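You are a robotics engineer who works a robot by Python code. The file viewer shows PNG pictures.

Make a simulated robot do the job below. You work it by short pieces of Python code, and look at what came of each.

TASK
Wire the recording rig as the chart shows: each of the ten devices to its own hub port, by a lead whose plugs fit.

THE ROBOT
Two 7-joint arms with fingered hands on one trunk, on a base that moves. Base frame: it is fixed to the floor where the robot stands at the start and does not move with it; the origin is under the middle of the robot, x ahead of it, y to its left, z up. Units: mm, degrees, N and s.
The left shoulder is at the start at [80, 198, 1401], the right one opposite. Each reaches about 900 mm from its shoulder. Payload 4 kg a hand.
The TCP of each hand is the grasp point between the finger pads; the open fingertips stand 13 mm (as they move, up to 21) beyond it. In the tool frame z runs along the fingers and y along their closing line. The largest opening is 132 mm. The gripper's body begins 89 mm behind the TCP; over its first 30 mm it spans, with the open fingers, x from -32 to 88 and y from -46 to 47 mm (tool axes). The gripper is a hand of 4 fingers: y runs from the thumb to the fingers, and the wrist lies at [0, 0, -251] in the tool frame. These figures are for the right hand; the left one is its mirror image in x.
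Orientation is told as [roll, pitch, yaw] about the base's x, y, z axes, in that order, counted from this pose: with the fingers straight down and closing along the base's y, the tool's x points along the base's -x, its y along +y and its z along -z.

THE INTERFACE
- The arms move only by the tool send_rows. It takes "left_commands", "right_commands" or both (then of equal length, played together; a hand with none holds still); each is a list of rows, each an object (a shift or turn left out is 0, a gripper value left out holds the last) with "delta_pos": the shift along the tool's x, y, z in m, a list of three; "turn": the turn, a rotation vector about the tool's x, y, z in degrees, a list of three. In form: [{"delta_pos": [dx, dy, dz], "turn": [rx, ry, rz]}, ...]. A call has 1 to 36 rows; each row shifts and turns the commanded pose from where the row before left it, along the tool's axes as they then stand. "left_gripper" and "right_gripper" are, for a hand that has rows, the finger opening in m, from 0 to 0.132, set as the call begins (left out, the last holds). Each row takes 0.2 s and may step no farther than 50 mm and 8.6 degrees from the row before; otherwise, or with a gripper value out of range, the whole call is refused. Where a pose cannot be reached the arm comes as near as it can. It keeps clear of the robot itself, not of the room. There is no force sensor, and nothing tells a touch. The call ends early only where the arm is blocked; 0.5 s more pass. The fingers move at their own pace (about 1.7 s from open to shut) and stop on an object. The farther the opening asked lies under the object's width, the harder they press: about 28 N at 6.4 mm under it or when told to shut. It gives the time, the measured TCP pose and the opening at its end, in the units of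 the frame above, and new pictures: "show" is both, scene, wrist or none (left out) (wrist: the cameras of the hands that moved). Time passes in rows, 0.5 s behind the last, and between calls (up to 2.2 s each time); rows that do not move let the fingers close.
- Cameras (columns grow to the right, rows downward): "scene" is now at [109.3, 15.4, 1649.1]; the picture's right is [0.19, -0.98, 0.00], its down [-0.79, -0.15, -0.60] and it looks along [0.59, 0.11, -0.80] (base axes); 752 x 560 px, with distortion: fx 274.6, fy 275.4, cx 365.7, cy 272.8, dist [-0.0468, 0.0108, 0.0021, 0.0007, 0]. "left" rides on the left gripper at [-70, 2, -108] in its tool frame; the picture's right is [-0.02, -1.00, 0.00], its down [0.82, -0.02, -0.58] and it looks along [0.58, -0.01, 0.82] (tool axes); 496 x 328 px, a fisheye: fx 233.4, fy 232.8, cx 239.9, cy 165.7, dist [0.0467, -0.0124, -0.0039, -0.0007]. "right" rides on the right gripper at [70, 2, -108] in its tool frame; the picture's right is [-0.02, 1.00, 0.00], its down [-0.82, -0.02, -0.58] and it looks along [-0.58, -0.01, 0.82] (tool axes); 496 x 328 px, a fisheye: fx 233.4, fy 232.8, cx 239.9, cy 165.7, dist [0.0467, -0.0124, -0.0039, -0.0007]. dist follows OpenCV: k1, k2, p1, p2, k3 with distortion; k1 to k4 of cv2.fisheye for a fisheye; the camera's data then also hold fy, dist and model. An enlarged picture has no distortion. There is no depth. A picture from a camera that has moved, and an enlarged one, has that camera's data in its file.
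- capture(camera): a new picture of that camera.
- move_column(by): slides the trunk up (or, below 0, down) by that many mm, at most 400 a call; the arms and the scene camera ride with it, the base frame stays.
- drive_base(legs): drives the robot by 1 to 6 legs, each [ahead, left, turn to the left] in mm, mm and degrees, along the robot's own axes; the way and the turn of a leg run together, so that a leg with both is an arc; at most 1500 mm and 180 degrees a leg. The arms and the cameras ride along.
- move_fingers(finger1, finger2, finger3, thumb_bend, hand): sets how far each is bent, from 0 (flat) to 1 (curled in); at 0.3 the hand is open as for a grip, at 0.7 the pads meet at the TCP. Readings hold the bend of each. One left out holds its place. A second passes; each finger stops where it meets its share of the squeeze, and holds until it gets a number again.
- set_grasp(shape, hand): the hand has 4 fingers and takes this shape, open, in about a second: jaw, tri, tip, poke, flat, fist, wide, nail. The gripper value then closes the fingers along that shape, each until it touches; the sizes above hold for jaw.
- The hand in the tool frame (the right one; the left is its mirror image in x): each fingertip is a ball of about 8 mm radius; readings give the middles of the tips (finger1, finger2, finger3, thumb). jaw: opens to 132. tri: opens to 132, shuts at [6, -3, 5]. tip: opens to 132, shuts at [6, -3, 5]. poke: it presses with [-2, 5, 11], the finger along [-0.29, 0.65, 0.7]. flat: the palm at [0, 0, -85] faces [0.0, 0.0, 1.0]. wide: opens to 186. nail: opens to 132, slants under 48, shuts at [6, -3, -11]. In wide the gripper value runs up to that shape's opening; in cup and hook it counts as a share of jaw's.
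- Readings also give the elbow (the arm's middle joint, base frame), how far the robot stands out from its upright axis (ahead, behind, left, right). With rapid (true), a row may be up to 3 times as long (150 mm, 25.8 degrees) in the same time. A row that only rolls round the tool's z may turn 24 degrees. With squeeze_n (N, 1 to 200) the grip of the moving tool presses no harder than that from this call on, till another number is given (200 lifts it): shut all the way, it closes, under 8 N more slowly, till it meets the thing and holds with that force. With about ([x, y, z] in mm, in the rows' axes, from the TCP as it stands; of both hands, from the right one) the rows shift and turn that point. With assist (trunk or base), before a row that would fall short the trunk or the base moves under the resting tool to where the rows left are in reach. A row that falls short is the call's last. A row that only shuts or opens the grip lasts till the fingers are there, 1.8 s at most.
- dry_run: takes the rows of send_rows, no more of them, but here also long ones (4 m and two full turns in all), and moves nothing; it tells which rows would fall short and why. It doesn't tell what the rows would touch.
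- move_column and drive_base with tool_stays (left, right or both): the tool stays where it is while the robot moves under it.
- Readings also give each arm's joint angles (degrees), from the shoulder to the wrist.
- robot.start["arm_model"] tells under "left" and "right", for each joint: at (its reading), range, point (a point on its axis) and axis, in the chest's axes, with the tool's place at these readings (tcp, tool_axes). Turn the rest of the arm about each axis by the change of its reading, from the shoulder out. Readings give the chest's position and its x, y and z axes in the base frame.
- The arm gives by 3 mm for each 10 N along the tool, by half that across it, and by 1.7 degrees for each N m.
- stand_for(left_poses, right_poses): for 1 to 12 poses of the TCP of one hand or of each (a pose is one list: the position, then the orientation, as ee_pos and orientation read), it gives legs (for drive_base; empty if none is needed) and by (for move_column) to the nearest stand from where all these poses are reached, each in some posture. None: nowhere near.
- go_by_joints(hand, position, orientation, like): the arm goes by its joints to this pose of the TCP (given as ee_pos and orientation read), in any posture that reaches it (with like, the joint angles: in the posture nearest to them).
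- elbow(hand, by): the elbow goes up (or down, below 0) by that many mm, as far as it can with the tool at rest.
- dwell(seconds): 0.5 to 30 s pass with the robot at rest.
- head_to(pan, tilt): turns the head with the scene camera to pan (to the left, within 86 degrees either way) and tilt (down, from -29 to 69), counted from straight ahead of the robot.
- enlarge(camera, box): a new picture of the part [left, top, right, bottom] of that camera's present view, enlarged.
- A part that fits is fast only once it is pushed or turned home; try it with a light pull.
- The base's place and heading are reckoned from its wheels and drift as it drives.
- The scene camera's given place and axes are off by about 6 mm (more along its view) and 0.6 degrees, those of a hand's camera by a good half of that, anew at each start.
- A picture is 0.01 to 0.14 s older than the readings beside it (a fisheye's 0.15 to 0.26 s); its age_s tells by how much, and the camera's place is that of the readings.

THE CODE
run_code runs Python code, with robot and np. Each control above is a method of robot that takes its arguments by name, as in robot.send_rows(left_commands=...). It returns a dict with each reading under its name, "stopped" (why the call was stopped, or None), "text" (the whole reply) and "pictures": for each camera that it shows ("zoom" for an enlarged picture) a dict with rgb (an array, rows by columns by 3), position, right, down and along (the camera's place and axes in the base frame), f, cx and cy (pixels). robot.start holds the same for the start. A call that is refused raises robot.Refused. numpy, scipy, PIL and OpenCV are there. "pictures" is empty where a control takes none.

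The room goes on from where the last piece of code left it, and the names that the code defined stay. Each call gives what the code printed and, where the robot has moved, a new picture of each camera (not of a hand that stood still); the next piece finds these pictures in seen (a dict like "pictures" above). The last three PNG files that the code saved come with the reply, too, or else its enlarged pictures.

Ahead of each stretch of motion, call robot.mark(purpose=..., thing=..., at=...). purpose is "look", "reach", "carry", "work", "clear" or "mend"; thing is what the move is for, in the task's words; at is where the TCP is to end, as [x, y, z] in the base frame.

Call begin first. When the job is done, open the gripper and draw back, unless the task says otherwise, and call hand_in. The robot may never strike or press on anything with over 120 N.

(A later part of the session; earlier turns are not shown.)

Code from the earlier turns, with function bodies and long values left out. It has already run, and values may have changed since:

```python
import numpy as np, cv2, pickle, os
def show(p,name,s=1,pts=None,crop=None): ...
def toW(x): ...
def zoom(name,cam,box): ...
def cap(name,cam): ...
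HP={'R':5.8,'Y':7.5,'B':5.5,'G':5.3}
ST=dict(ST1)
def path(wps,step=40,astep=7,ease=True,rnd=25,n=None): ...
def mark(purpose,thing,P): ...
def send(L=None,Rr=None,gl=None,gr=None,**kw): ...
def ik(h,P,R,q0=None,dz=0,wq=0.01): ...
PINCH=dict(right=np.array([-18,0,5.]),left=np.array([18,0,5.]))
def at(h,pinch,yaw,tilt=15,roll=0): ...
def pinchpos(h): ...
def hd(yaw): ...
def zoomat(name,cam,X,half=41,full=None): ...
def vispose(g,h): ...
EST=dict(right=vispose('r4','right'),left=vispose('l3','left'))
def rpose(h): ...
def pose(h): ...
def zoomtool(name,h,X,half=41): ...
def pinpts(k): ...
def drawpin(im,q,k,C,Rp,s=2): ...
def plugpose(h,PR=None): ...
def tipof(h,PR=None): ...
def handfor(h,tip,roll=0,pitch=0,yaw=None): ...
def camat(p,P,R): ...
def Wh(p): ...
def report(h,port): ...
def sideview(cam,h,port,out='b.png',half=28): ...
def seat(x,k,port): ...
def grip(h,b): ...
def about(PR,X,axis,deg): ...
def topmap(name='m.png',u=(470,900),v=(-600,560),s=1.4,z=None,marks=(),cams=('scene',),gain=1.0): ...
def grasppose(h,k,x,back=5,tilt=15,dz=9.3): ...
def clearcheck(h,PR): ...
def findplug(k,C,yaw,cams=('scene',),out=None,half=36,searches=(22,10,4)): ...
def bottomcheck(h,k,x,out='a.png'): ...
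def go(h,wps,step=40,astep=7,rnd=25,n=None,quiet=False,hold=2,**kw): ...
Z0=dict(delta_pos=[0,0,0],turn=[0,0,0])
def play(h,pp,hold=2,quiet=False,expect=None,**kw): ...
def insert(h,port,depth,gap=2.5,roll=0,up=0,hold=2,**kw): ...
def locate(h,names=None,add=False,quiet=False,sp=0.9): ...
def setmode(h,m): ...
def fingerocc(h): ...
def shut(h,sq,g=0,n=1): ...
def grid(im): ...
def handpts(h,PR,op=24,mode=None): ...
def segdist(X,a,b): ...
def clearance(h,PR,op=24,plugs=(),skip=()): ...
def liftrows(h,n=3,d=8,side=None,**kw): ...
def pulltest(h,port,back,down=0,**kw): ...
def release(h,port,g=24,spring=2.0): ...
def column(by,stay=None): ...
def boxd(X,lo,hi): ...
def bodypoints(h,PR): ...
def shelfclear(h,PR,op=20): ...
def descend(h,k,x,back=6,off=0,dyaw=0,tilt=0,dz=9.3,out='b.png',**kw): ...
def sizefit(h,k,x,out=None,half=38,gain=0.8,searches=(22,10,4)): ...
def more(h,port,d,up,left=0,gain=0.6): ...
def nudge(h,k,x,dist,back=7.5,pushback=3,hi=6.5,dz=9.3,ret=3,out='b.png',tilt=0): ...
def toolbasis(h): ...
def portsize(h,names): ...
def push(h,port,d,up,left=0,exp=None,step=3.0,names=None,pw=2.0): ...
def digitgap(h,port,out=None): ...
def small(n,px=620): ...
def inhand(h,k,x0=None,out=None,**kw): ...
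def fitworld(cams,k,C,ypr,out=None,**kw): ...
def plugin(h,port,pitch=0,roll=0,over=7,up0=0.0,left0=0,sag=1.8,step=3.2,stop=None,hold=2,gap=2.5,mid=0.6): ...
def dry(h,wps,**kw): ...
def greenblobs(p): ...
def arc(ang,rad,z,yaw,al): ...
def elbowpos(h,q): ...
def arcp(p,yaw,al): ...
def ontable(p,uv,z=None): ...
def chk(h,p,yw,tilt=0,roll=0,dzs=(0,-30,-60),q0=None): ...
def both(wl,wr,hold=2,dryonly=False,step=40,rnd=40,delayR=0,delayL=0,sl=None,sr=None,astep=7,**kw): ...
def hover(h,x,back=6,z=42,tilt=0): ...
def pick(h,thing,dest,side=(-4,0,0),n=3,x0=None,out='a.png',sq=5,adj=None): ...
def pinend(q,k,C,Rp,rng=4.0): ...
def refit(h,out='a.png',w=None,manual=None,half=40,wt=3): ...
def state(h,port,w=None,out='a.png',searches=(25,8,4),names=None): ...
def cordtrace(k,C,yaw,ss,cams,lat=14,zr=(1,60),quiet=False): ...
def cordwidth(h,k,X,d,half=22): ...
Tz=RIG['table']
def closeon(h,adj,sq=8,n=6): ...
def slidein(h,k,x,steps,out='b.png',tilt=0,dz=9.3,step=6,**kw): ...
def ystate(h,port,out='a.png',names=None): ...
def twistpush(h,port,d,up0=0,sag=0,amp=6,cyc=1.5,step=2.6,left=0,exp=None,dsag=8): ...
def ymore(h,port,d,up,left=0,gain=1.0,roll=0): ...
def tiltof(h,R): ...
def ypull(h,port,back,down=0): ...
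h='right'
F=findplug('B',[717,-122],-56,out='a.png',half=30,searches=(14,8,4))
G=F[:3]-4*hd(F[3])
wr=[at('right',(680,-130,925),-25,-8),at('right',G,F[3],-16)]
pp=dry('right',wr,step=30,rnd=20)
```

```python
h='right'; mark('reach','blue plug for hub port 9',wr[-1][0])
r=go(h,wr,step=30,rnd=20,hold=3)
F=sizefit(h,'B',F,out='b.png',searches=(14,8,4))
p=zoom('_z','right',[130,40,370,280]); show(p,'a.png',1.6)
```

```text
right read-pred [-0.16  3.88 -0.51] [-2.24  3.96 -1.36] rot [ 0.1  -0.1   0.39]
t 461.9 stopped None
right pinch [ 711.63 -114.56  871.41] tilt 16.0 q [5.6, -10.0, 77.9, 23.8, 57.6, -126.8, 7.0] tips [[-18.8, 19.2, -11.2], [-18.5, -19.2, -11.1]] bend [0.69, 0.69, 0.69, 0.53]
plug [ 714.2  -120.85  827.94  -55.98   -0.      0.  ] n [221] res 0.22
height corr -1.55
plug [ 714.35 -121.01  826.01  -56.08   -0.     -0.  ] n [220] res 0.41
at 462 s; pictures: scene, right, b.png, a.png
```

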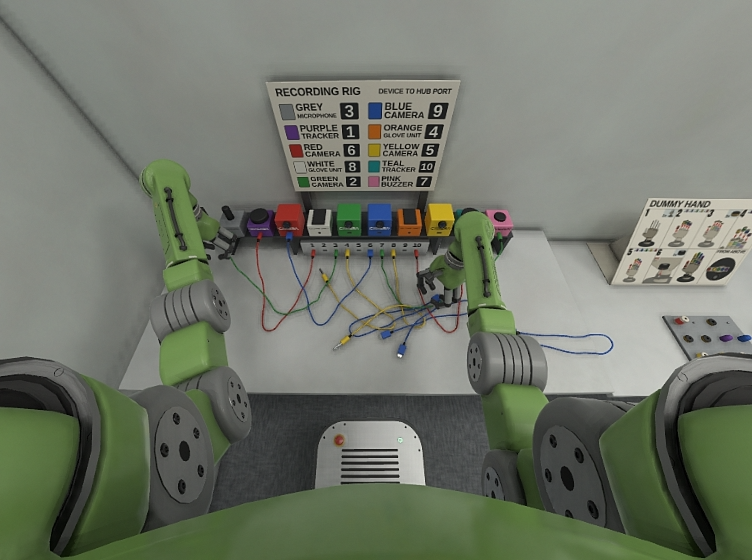

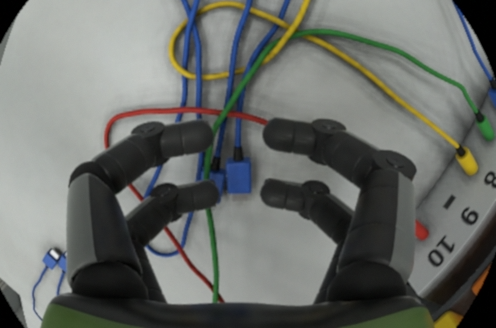

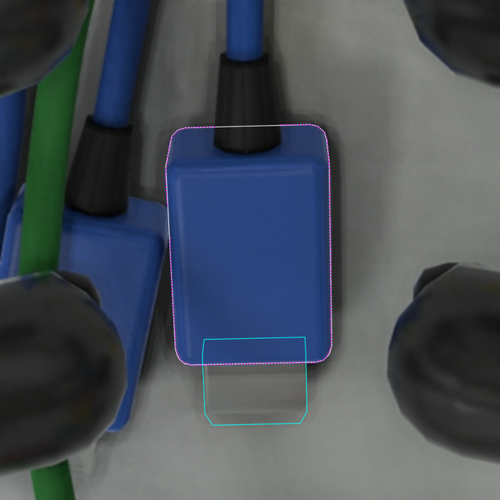

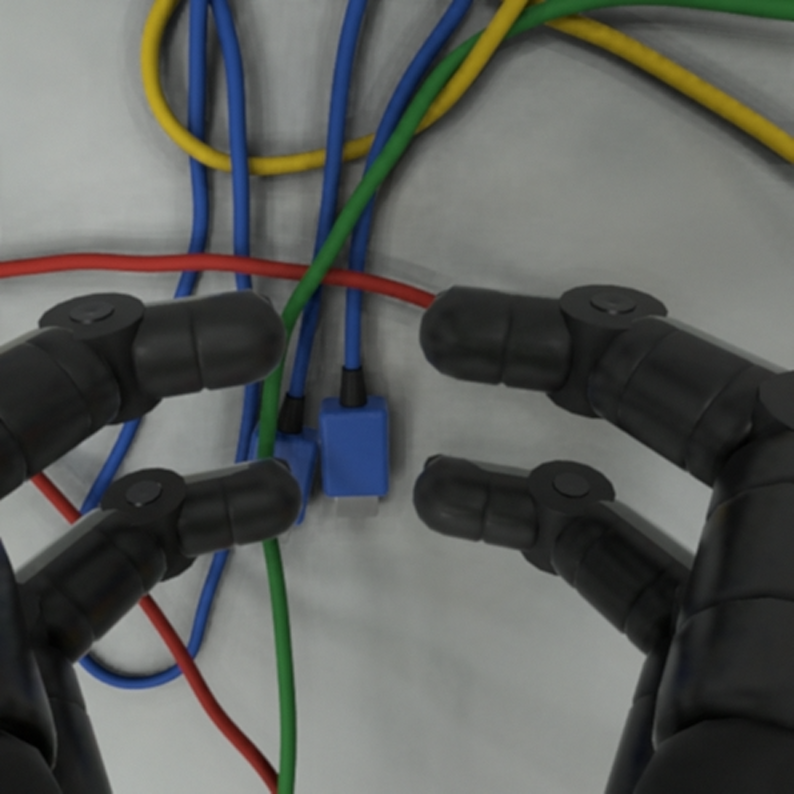

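```python
G=F[:3]+3*hd(F[3]); G[2]=Tz+18.8
wr=[at(h,G+[0,0,14],F[3],-16,-5),at(h,G,F[3],-16,-5)]
mark('work','blue plug for hub port 9: slide it away from its neighbour',[808,-120,Tz+19])
pp=path([pose(h)]+wr,step=7,rnd=5); r=play(h,pp,hold=1,gr=0,squeeze_n=8); print(pinchpos(h)-G,ST['right_fingertips'])
p=zoom('_z','right',[160,90,320,250]); show(p,'a.png',1.4)
```

```text
right read-pred [ 2.09 -1.52  3.17] [0.51 0.38 1.97] rot [-0.19 -0.11 -0.4 ]
t 463.9 stopped None
right pinch [ 716.45 -123.81  840.29] tilt 16.5 q [4.9, -1.2, 68.5, 19.5, 53.2, -125.0, 6.6] tips [[-18.1, 4.2, -9.7], [-18.4, -6.6, -10.5]] bend [0.75, 0.76, 0.75, 0.83]
[ 0.43 -0.31  1.18] [[18.3, 4.9, -8.9], [-18.1, 4.2, -9.7], [-18.4, -6.6, -10.5], [18.7, -4.6, -9.0]]
at 464 s; pictures: scene, right, a.png
```

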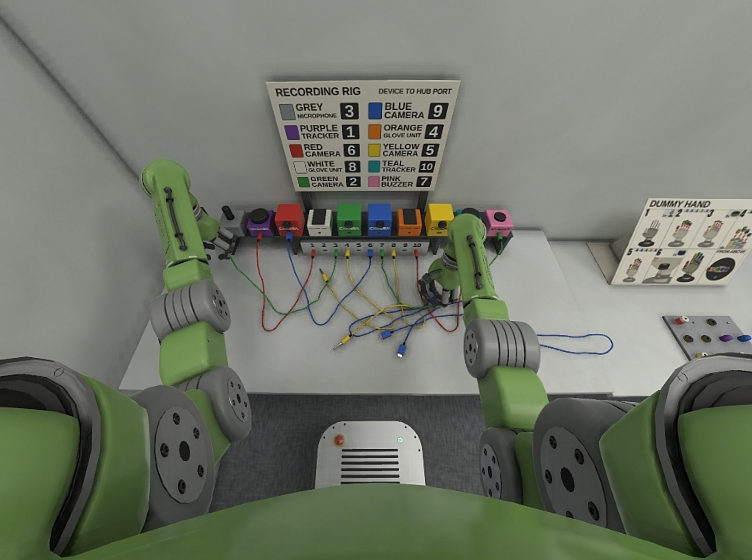

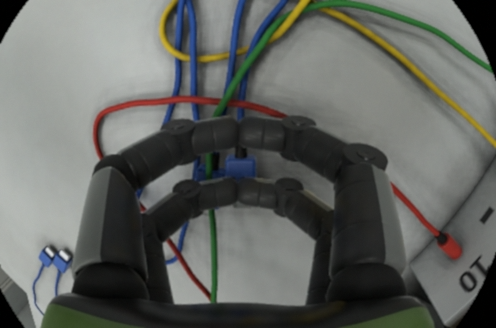

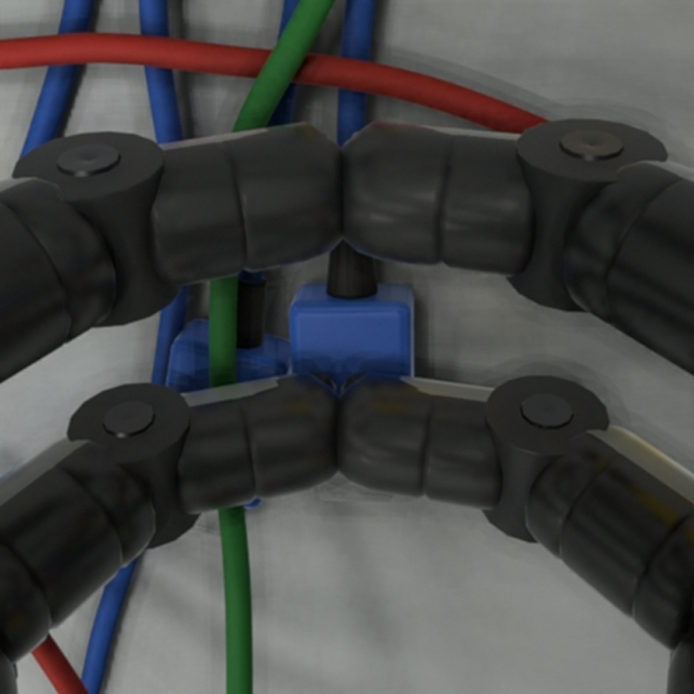

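```python
p0=pinchpos(h)
wr=[at(h,p0+[0,0,-1.4],-56,-16,-5),at(h,p0+[30,2,-1.4],-46,-16,-5)]
pp=path([pose(h)]+wr,step=9,rnd=1,ease=False); r=play(h,pp,hold=1); print(ST['right_fingertips'])
p=zoom('_z','right',[130,60,370,280]); show(p,'a.png',1.4)
```

```text
right read-pred [-0.36 -1.    1.19] [-1.53 -1.21  0.82] rot [0.03 0.07 0.21]
t 467.2 stopped None
right pinch [ 746.08 -122.26  839.32] tilt 16.8 q [3.6, 10.2, 58.3, 17.0, 51.2, -125.2, -2.8] tips [[-18.1, 4.2, -9.7], [-18.0, -6.7, -8.8]] bend [0.75, 0.76, 0.75, 0.83]
[[18.3, 4.9, -8.9], [-18.1, 4.2, -9.7], [-18.0, -6.7, -8.8], [18.7, -4.6, -9.0]]
at 467 s; pictures: scene, right, a.png
```

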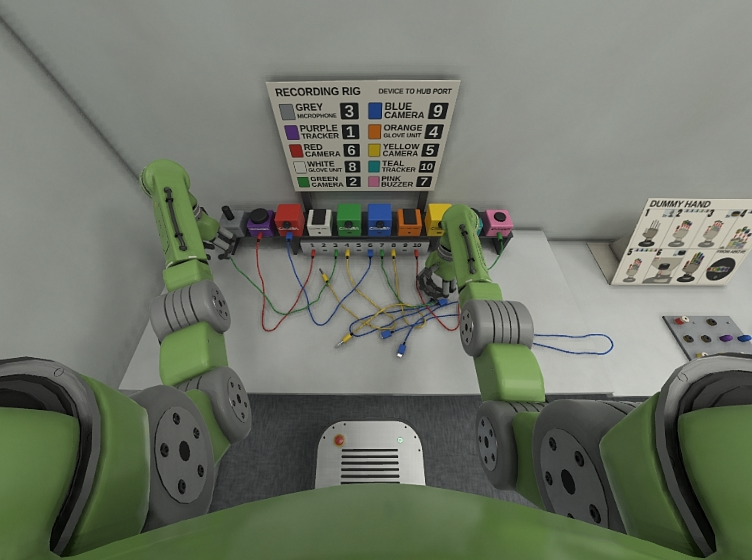

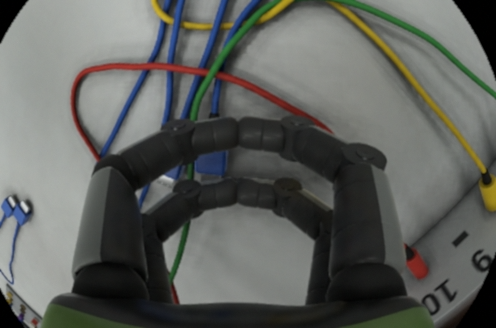

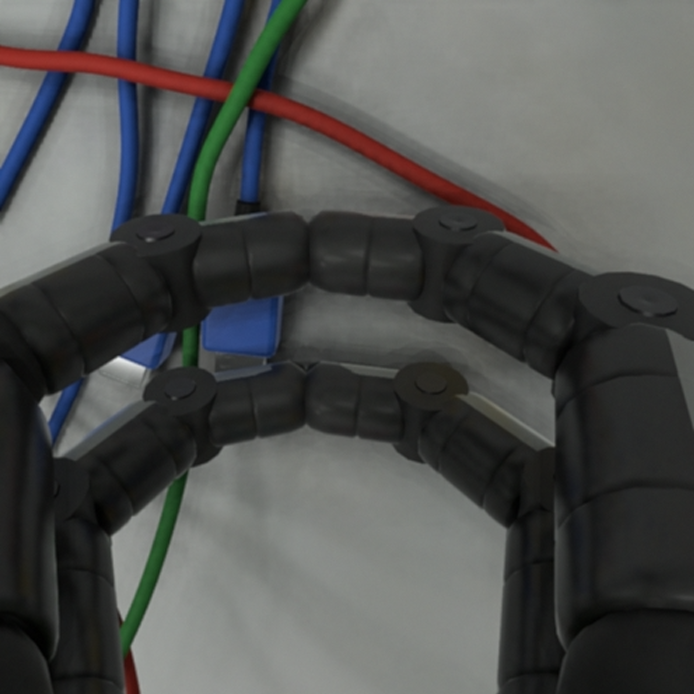

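```python
p=zoomat('_z','scene',np.array([712,-135,826.]),18); show(p,'a.png',1.4)
p=zoomat('_z','right',np.array([712,-135,826.]),60,Wh(cap('_fright','right'))); show(p,'b.png',1.6)
topmap('m.png',u=(660,780),v=(-200,-60),s=7,cams=('right',),z=Tz+11.6)
print(rpose('right')[0]+rpose('right')[1]@PINCH['right'],pinchpos('right'))
```

```text
[ 746.16 -122.75  840.06] [ 746.08 -122.26  839.32]
at 471 s; pictures: a.png, b.png, m.png
```

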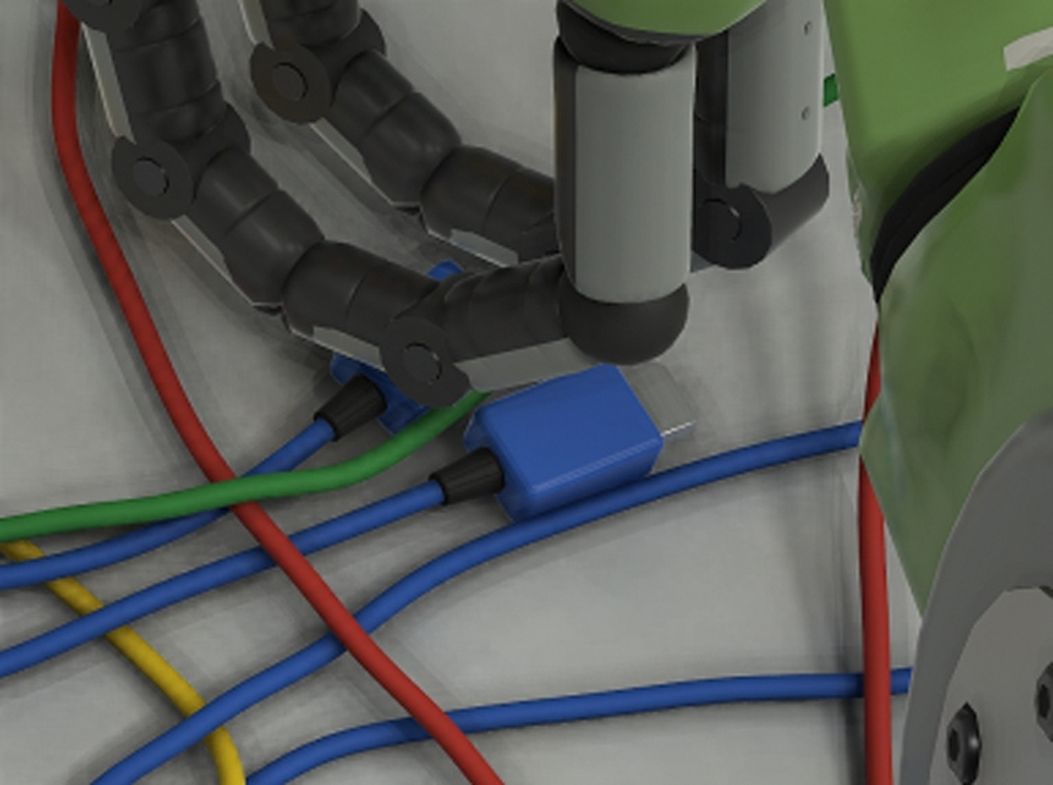

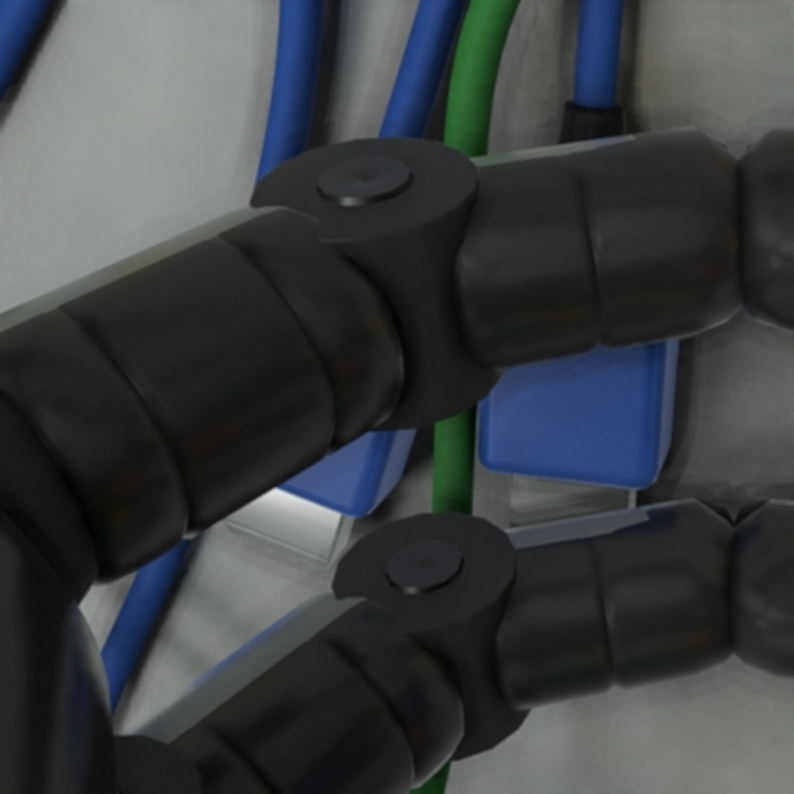

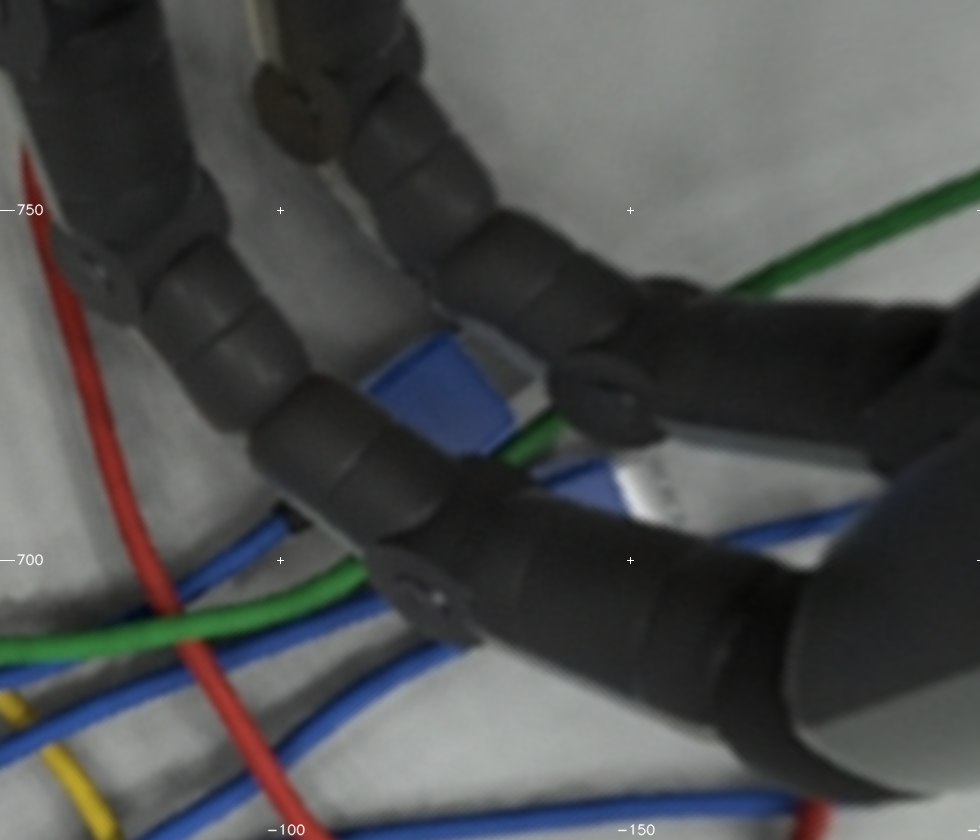

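```python
F=np.array([718.5,-119,826,-50,0,0.]); f=hd(F[3]); lf=hd(F[3]+90)
G=F[:3]+2*f+4*lf; G[2]=Tz+42
mark('mend','blue plug for hub port 9: fingertip into the gap',G)
wr=[at(h,pinchpos(h)+[-4,0,16],-47,-16,-6),at(h,G,F[3],-16,-9)]
r=go(h,wr,step=12,rnd=8,hold=2,gr=22,squeeze_n=16)
F=findplug('B',F[:3],F[3],cams=('right',),out='b.png',half=40,searches=(22,10,4))
topmap('m.png',u=(660,780),v=(-200,-60),s=7,cams=('right',),z=Tz+11.6)
p=zoom('_z','right',[160,90,320,250]); show(p,'a.png',1.6)
```

```text
right read-pred [1.52 1.17 1.32] [-0.48 -0.63 -0.53] rot [ 0.33 -0.01 -0.31]
t 472.1 stopped None
right pinch [ 723.01 -117.94  862.41] tilt 18.4 q [2.4, 4.8, 67.5, 14.3, 53.8, -130.6, 7.0] tips [[-18.0, 19.1, -10.9], [-18.1, -19.0, -11.1]] bend [0.69, 0.69, 0.69, 0.53]
plug [ 717.22 -122.97  826.01  -55.33    0.      0.  ] n [229] res 0.67
at 472 s; pictures: scene, right, b.png, m.png, a.png
```

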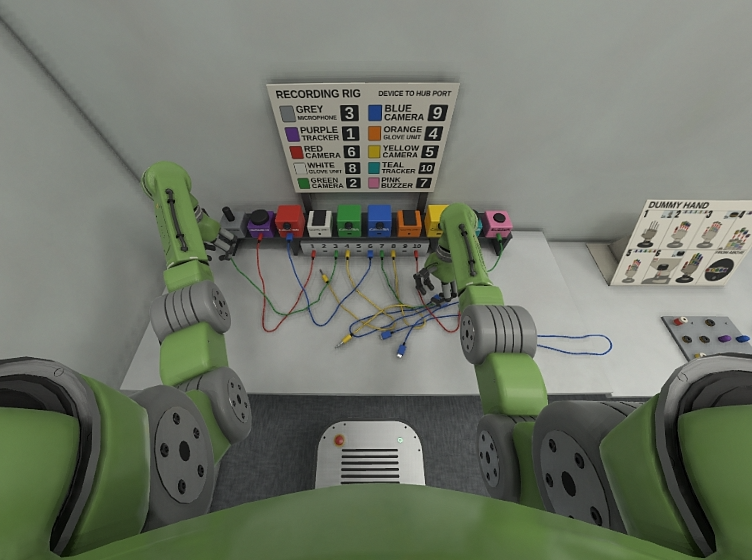

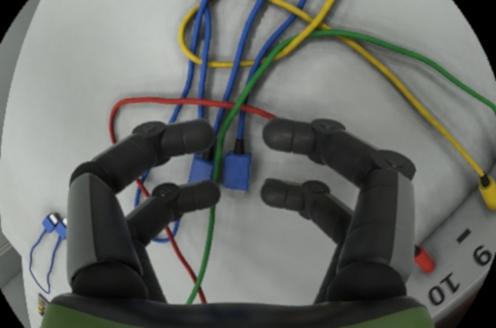

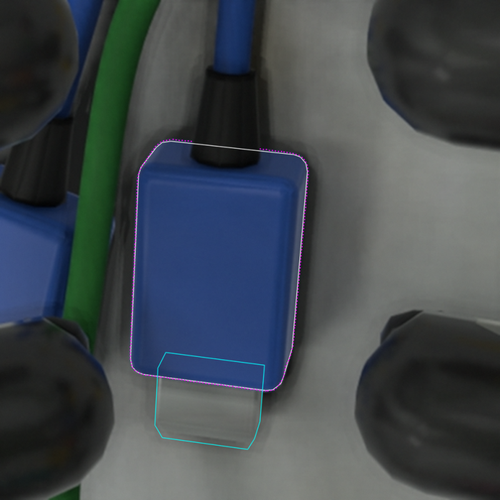

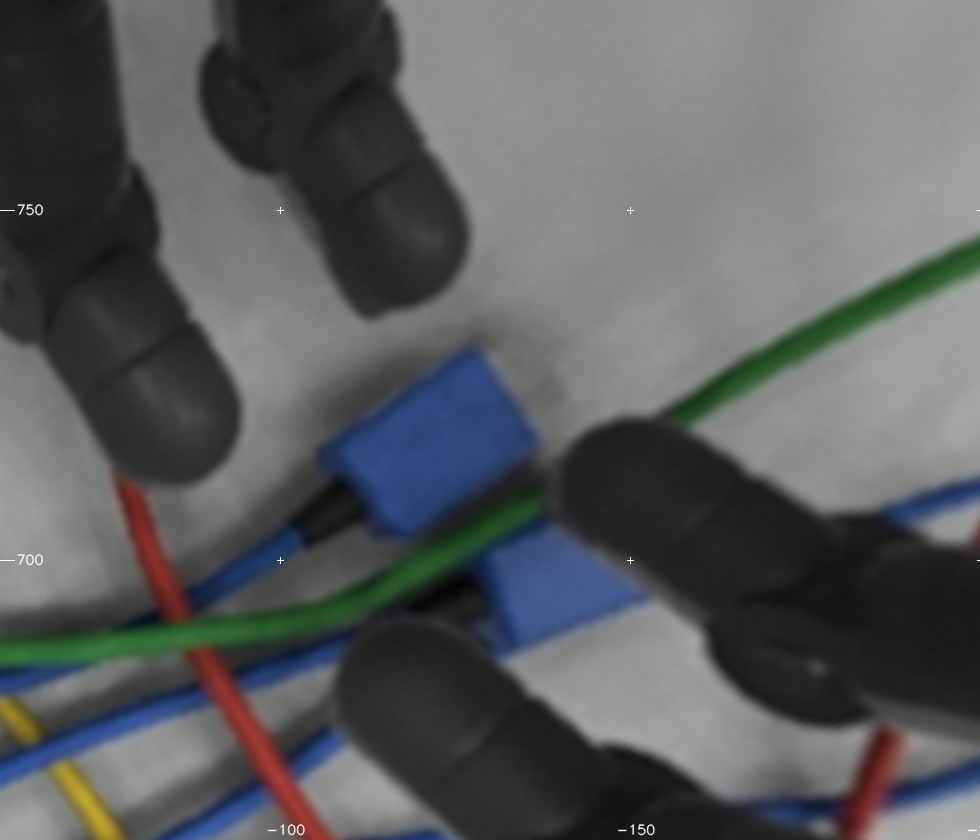

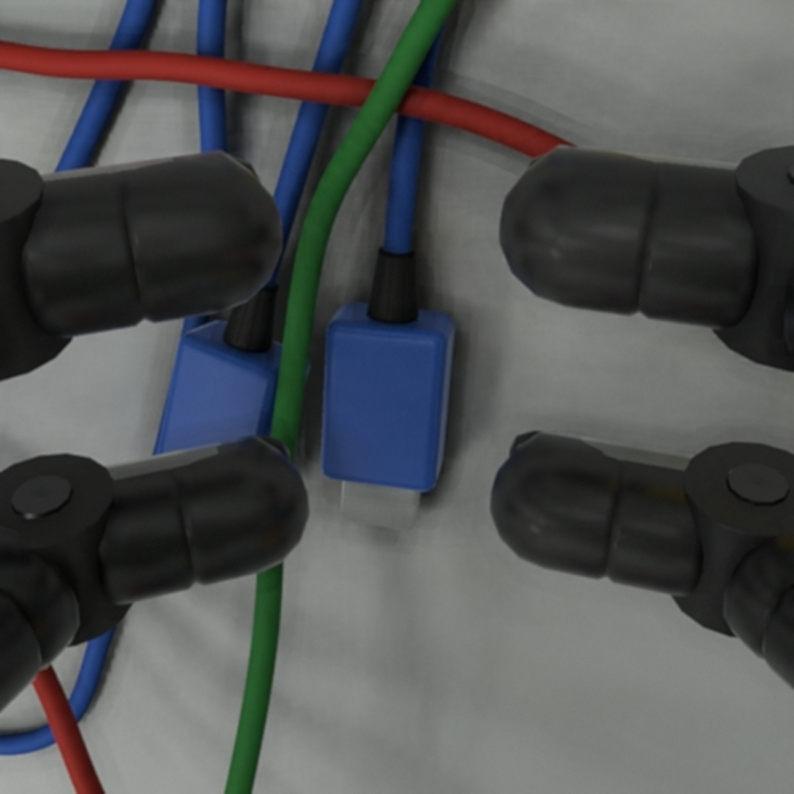

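```python
F=sizefit(h,'B',F,searches=(10,6,4),gain=0.9); f=hd(F[3]); lf=hd(F[3]+90)
RO=-15; G=F[:3]+2*f-5*lf; G[2]=Tz+11.6+8+1.7-0.8-2.3
wr=[at(h,G+[0,0,13],F[3],-16,RO),at(h,G,F[3],-16,RO)]
mark('work','blue plug for hub port 9: slide it away from its neighbour',[808,-120,Tz+19])
pp=path([pose(h)]+wr,step=5,rnd=4)+path([wr[-1],at(h,G+[22,1,0],F[3]+7,-16,RO)],step=7,ease=False)
r=play(h,pp,hold=1,gr=0,squeeze_n=5); print(pinchpos(h)-G,ST['right_fingertips'])
p=zoom('_z','right',[160,90,320,250]); show(p,'a.png',1.4)
```

```text
plug [ 717.08 -122.4   827.27  -55.42   -0.      0.  ] n [243] res 0.18
height corr -1.13
plug [ 717.09 -122.45  826.01  -55.41   -0.      0.  ] n [243] res 0.23
  right read-pred [ 1.62 -1.26  2.29] [ 0.48 -0.01  1.21] rot [-0.31  0.21 -0.17]
t 475.2 stopped None
right pinch [ 736.58 -126.25  839.35] tilt 22.0 q [1.0, 18.7, 50.5, 12.5, 48.7, -129.9, 6.6] tips [[-18.2, 4.9, -10.7], [-17.9, -6.1, -9.4]] bend [0.76, 0.76, 0.75, 0.86]
[22.47  0.69  0.84] [[18.0, 4.7, -10.6], [-18.2, 4.9, -10.7], [-17.9, -6.1, -9.4], [18.5, -7.7, -10.9]]
at 475 s; pictures: scene, right, a.png
```

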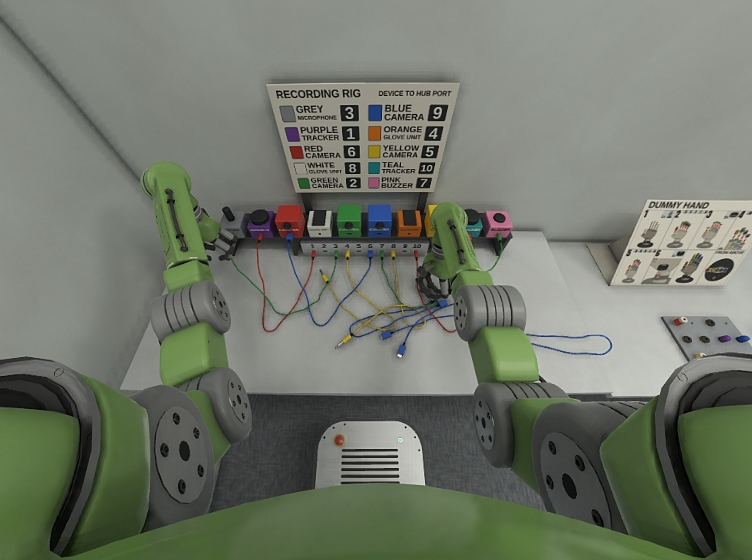

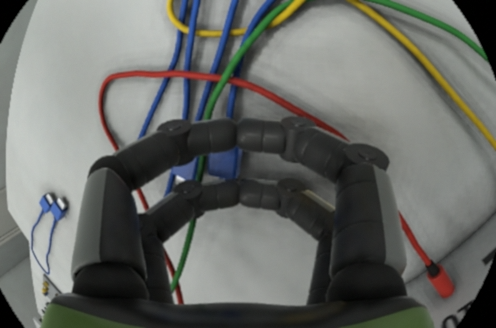

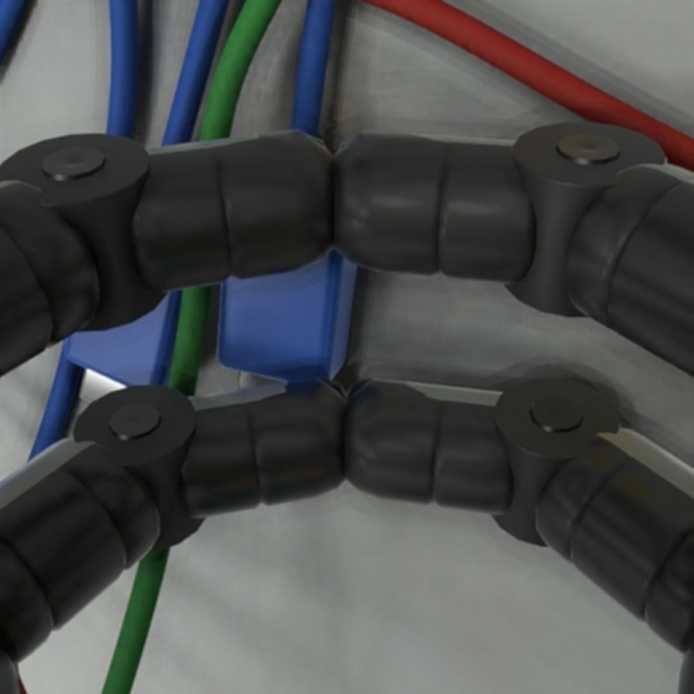

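```python
f=hd(F[3]); G=F[:3]-17*f; G[2]=Tz+40
mark('mend','blue plug for hub port 9: take it by the sleeve',G)
wr=[at(h,pinchpos(h)+[-5,3,15],-50,-17,-12),at(h,G,F[3],-18,-8)]
r=go(h,wr,step=14,rnd=8,hold=2,gr=20,squeeze_n=16)
F=findplug('B',F[:3]+[2,0,0],F[3],cams=('right',),half=40,searches=(35,20,10,4))
F=sizefit(h,'B',F,out='b.png',searches=(10,6,4),gain=0.9)
p=zoom('_z','right',[160,90,320,250]); show(p,'a.png',1.6)
```

```text
right read-pred [1.92 0.   1.12] [ 0.26  1.29 -0.52] rot [ 0.25 -0.29  0.4 ]
t 476.8 stopped None
right pinch [ 708.06 -108.08  860.45] tilt 19.5 q [3.0, -0.6, 69.7, 19.1, 58.6, -132.5, 12.9] tips [[-18.6, 17.9, -10.9], [-18.5, -17.7, -11.7]] bend [0.7, 0.7, 0.7, 0.54]
plug [ 716.32 -121.96  826.01  -56.89   -0.     -0.  ] n [187] res 0.17
plug [ 716.34 -122.08  825.75  -56.88   -0.      0.  ] n [199] res 0.15
height corr 0.24
plug [ 716.33 -122.07  826.01  -56.88   -0.      0.  ] n [198] res 0.13
at 477 s; pictures: scene, right, b.png, a.png
```

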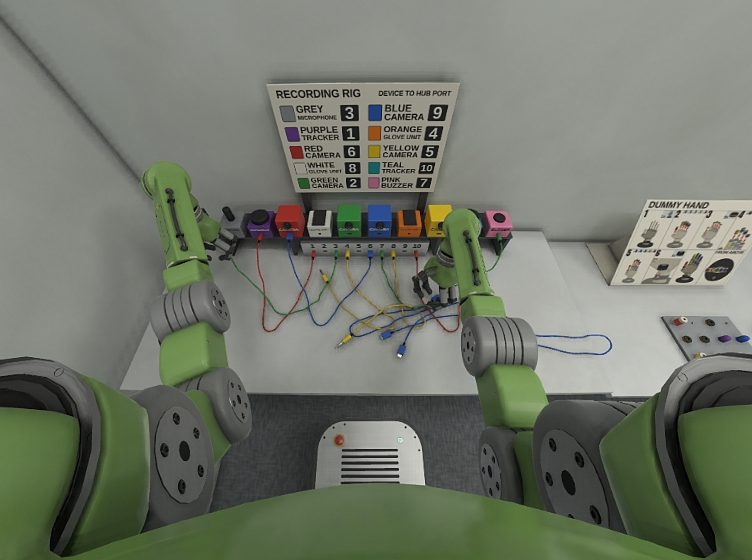

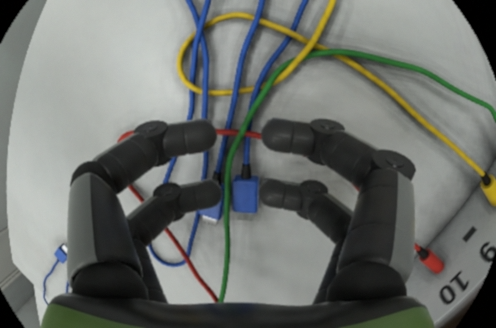

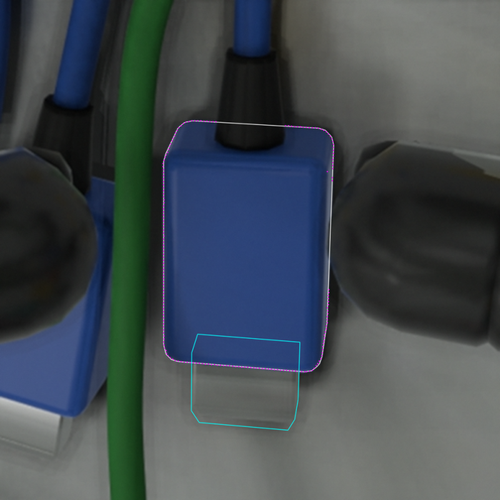

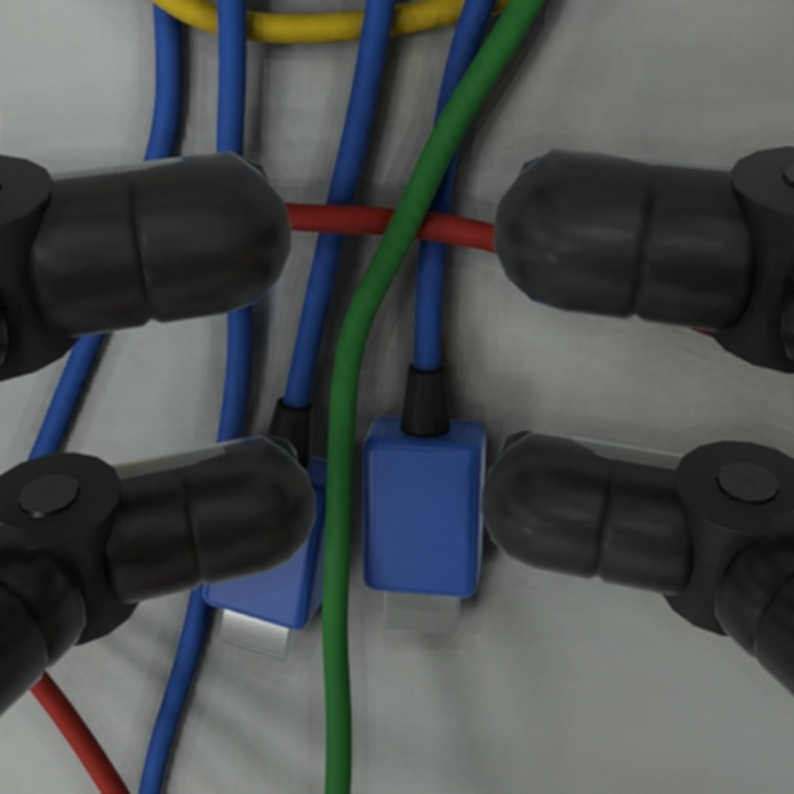

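```python
f=hd(F[3]); lf=hd(F[3]+90); G=np.r_[F[:2],Tz]
wr=[at(h,G-b*f+s*lf+[0,0,z],F[3],-18,-8) for b,s,z in[(21.5,6,30),(21.5,6,19.5),(21.5,1.2,14.5),(21.5,0.6,11.8)]]
pp=path([pose(h)]+wr,step=5,rnd=2.5,ease=False); r=play(h,pp,hold=2,gr=11)
p=zoom('_z','right',[160,90,320,250]); show(p,'a.png',1.6)
```

```text
right read-pred [-1.19 -1.09 -0.18] [-2.41 -0.38 -0.73] rot [0.08 0.17 0.05]
t 478.6 stopped None
right pinch [ 704.27 -104.08  831.84] tilt 19.8 q [2.7, 0.2, 64.5, 20.3, 55.5, -127.3, 11.2] tips [[-18.1, 13.8, -10.9], [-18.2, -13.7, -10.6]] bend [0.72, 0.72, 0.72, 0.57]
at 479 s; pictures: scene, right, a.png
```

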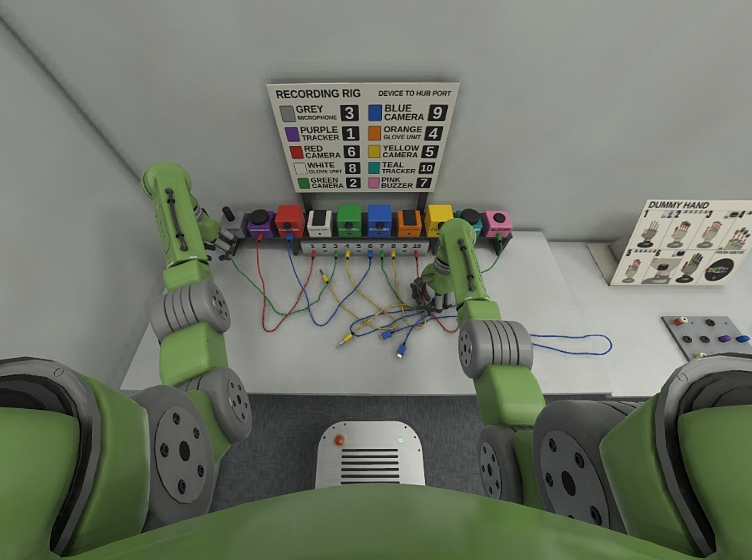

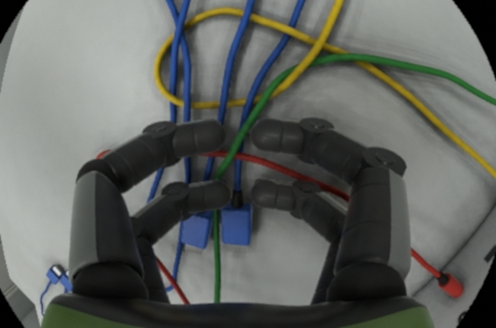

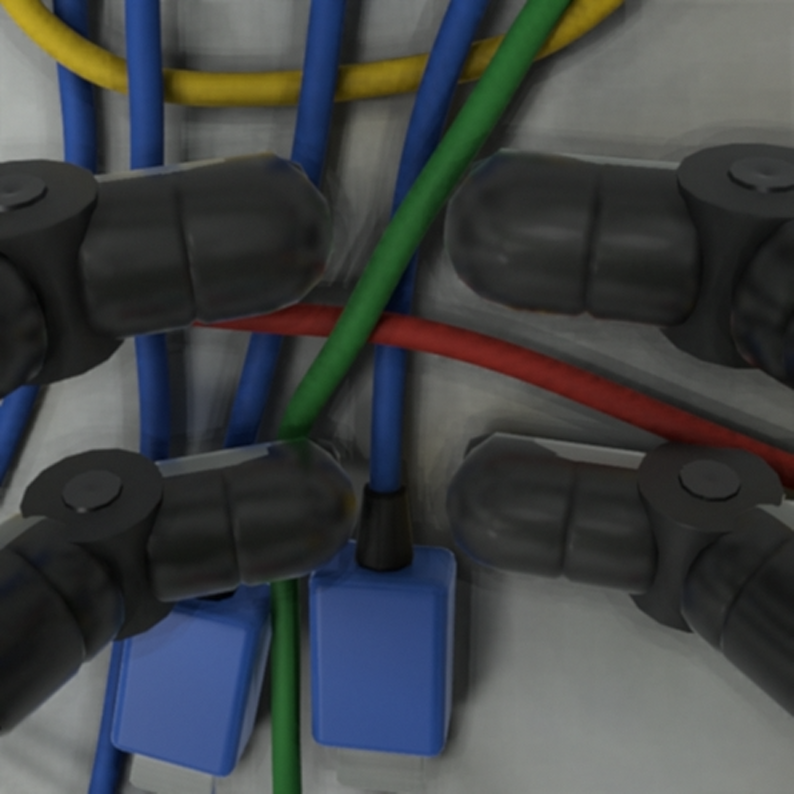

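```python
r=shut(h,5)
for i in range(2):
    t=np.array(r[h+'_fingertips'])
    if t[1,1]-t[2,1]<22: break
    r=send(Rr=[Z0]*2); print(r[h+'_fingertips'])
mark('carry','blue plug for hub port 9, into the free patch',[788,-121,Tz+12])
p0=pinchpos(h)
wr=[at(h,p0+[6,-2,3],-55,-18,-8),at(h,p0+[30,-8,5],-45,-18,-7)]
pp=path([pose(h)]+wr,step=9,rnd=4,ease=False); r=play(h,pp,hold=1,gr=0,squeeze_n=14)
p=zoom('_z','right',[130,60,370,280]); show(p,'a.png',1.4)
```

```text
t 479.7 w 0.0 [[17.9, 5.7, -8.4], [-18.7, 9.8, -11.6], [-19.3, -8.7, -10.9], [19.4, -5.3, -9.2]]
  right read-pred [ 0.9  -0.46 -0.99] [-0.19  0.82 -0.61] rot [-0.08  0.28 -0.24]
t 481.0 stopped None
right pinch [ 734.4  -112.05  836.41] tilt 19.5 q [2.2, 11.2, 55.1, 18.3, 53.2, -128.4, 0.4] tips [[-18.4, 8.2, -10.8], [-18.0, -8.5, -9.9]] bend [0.75, 0.75, 0.74, 0.84]
at 481 s; pictures: scene, right, a.png
```

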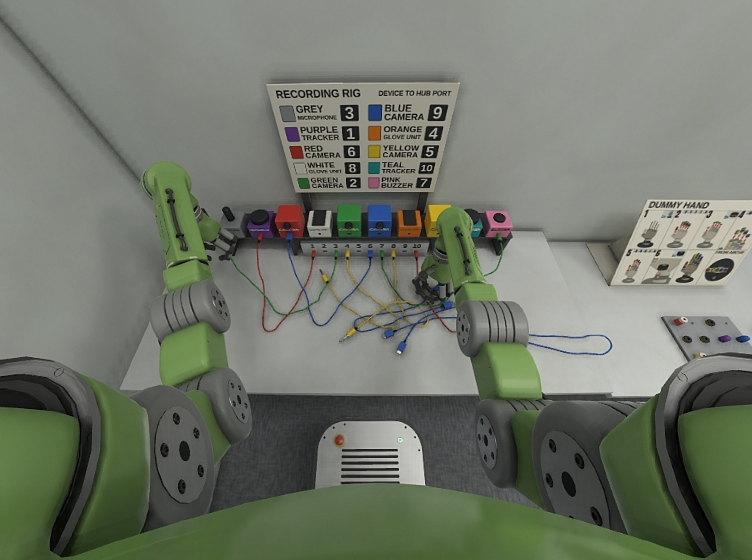

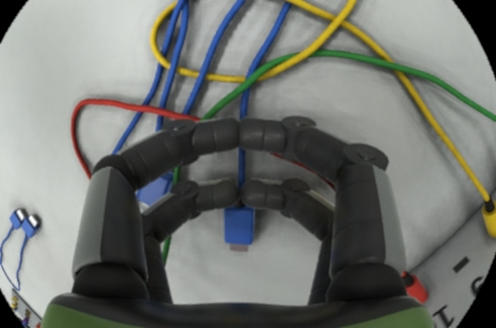

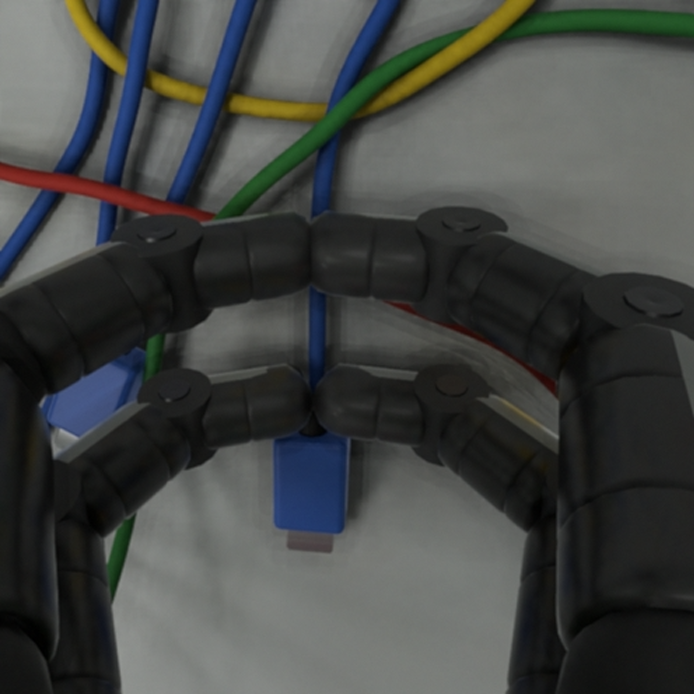

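```python
wr=[at(h,(770,-119,Tz+17),-32,-10,-3),at(h,(790,-122,Tz+14),-25,-3,0),at(h,(791,-122.5,Tz+11.3),-25,0,0)]
r=go(h,wr,step=14,rnd=6,hold=0,quiet=True)
r=shut(h,16,g=14)
x=inhand(h,'B',np.array([22,0,-5.5,0,0,0.]),out='b.png',searches=(40,22,10,4),w=[.1,.1,1,.1,3,3]); print(pinchpos(h))
p=zoom('_z','right',[130,40,370,280]); show(p,'a.png',1.4)
```

```text
right read-pred [0.78 0.22 2.09] [-0.86  0.7   0.71] rot [-0.01 -0.11  0.14]
t 483.6 w 13.5 [[18.3, 14.0, -11.1], [-17.7, 14.7, -10.8], [-18.0, -14.9, -10.5], [18.1, -15.7, -11.0]]
in hand [ 24.33  -1.82  -7.03 -17.22   0.79  -0.48] +- [0.18 0.01 0.17 0.14 0.3  0.27] n 192 res 0.20
[ 790.98 -122.22  832.36]
at 484 s; pictures: scene, right, b.png, a.png
```

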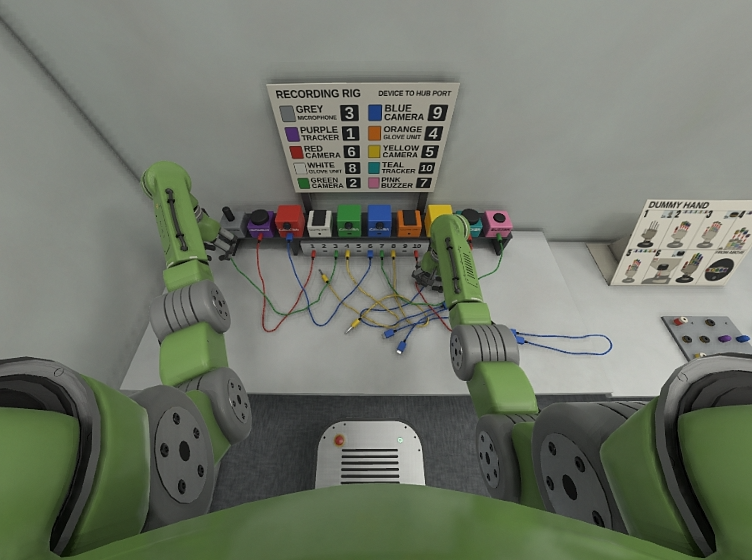

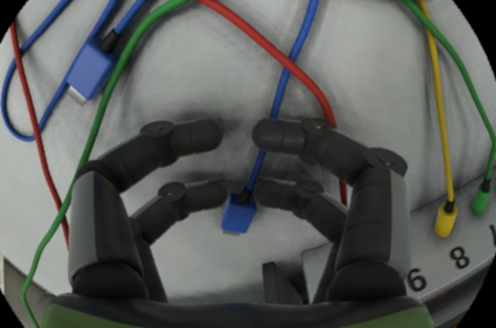

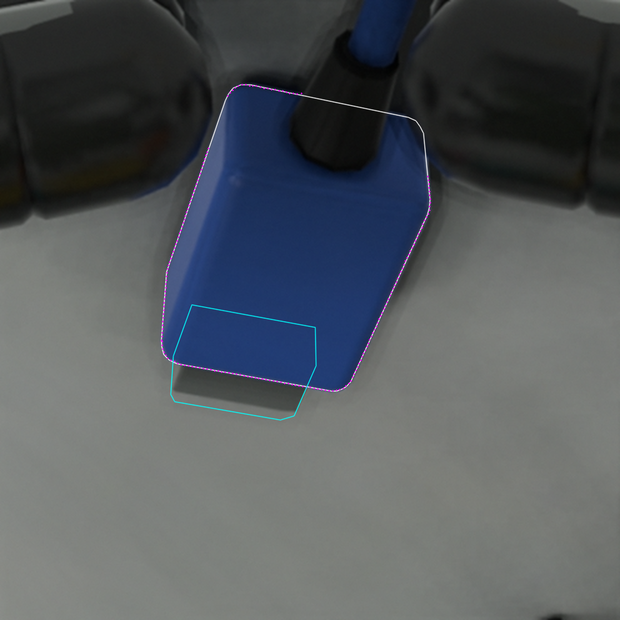

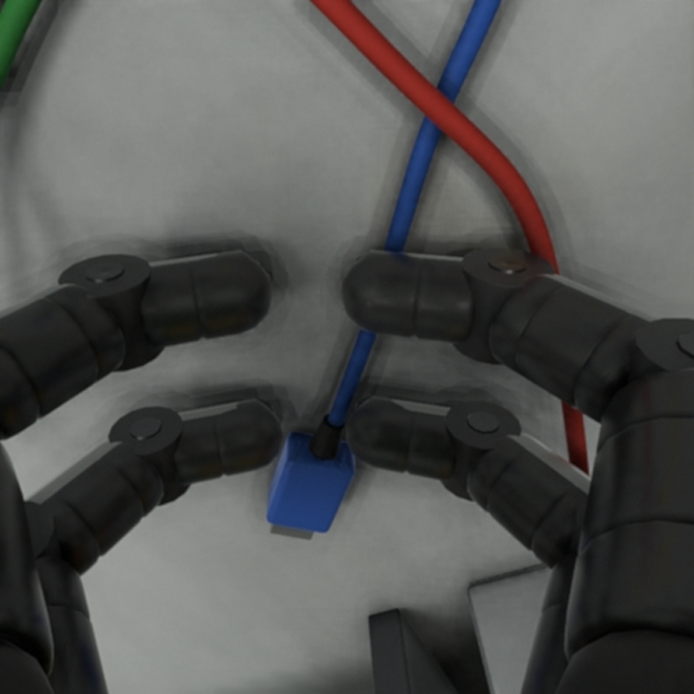

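```python
C,Rp=plugpose(h); dzc=(Tz+HP['B'])-C[2]; P,R=pose(h); EST[h]=(P+[0,0,0.8*dzc],R); C,Rp=plugpose(h)
F=np.r_[C[:2],Tz+HP['B'],np.degrees(np.arctan2(Rp[1,0],Rp[0,0])),0,0]; print(F,dzc)
f=hd(F[3]); G=np.r_[F[:2],Tz]-20.4*f
mark('reach','blue plug for hub port 9',G)
wr=[at(h,pinchpos(h)*0.6+(G+[0,0,13])*0.4+[0,0,2],-32,0),at(h,G+[0,0,13.5],F[3],0),at(h,G+[0,0,9.0],F[3],0)]
pp=path([pose(h)]+wr,step=4,astep=6,rnd=2,ease=False); r=play(h,pp,hold=2,gr=18)
x=bottomcheck(h,'B',F,out='b.png')
p=zoom('_z','right',[130,40,370,280]); show(p,'a.png',1.4)
```

```text
[ 812.3  -134.1   826.01  -42.08    0.      0.  ] 0.633488740622056
  right read-pred [1.16 0.1  1.69] [-0.71 -0.43 -0.73] rot [-0.28 -0.29  0.23]
t 485.1 stopped None
right pinch [ 797.26 -120.4   829.66] tilt 0.4 q [-0.6, 7.6, 48.6, 34.3, 35.1, -109.6, -12.3] tips [[-17.8, 16.2, -11.2], [-17.9, -16.8, -11.2]] bend [0.7, 0.7, 0.7, 0.54]
expected [20.32 -0.17 -3.8 ]
in hand [19.38 -1.44 -3.49  6.04  0.07  0.09] +- [0.14 0.01 0.13 0.09 0.21 0.2 ] n 208 res 0.18
at 485 s; pictures: scene, right, b.png, a.png
```

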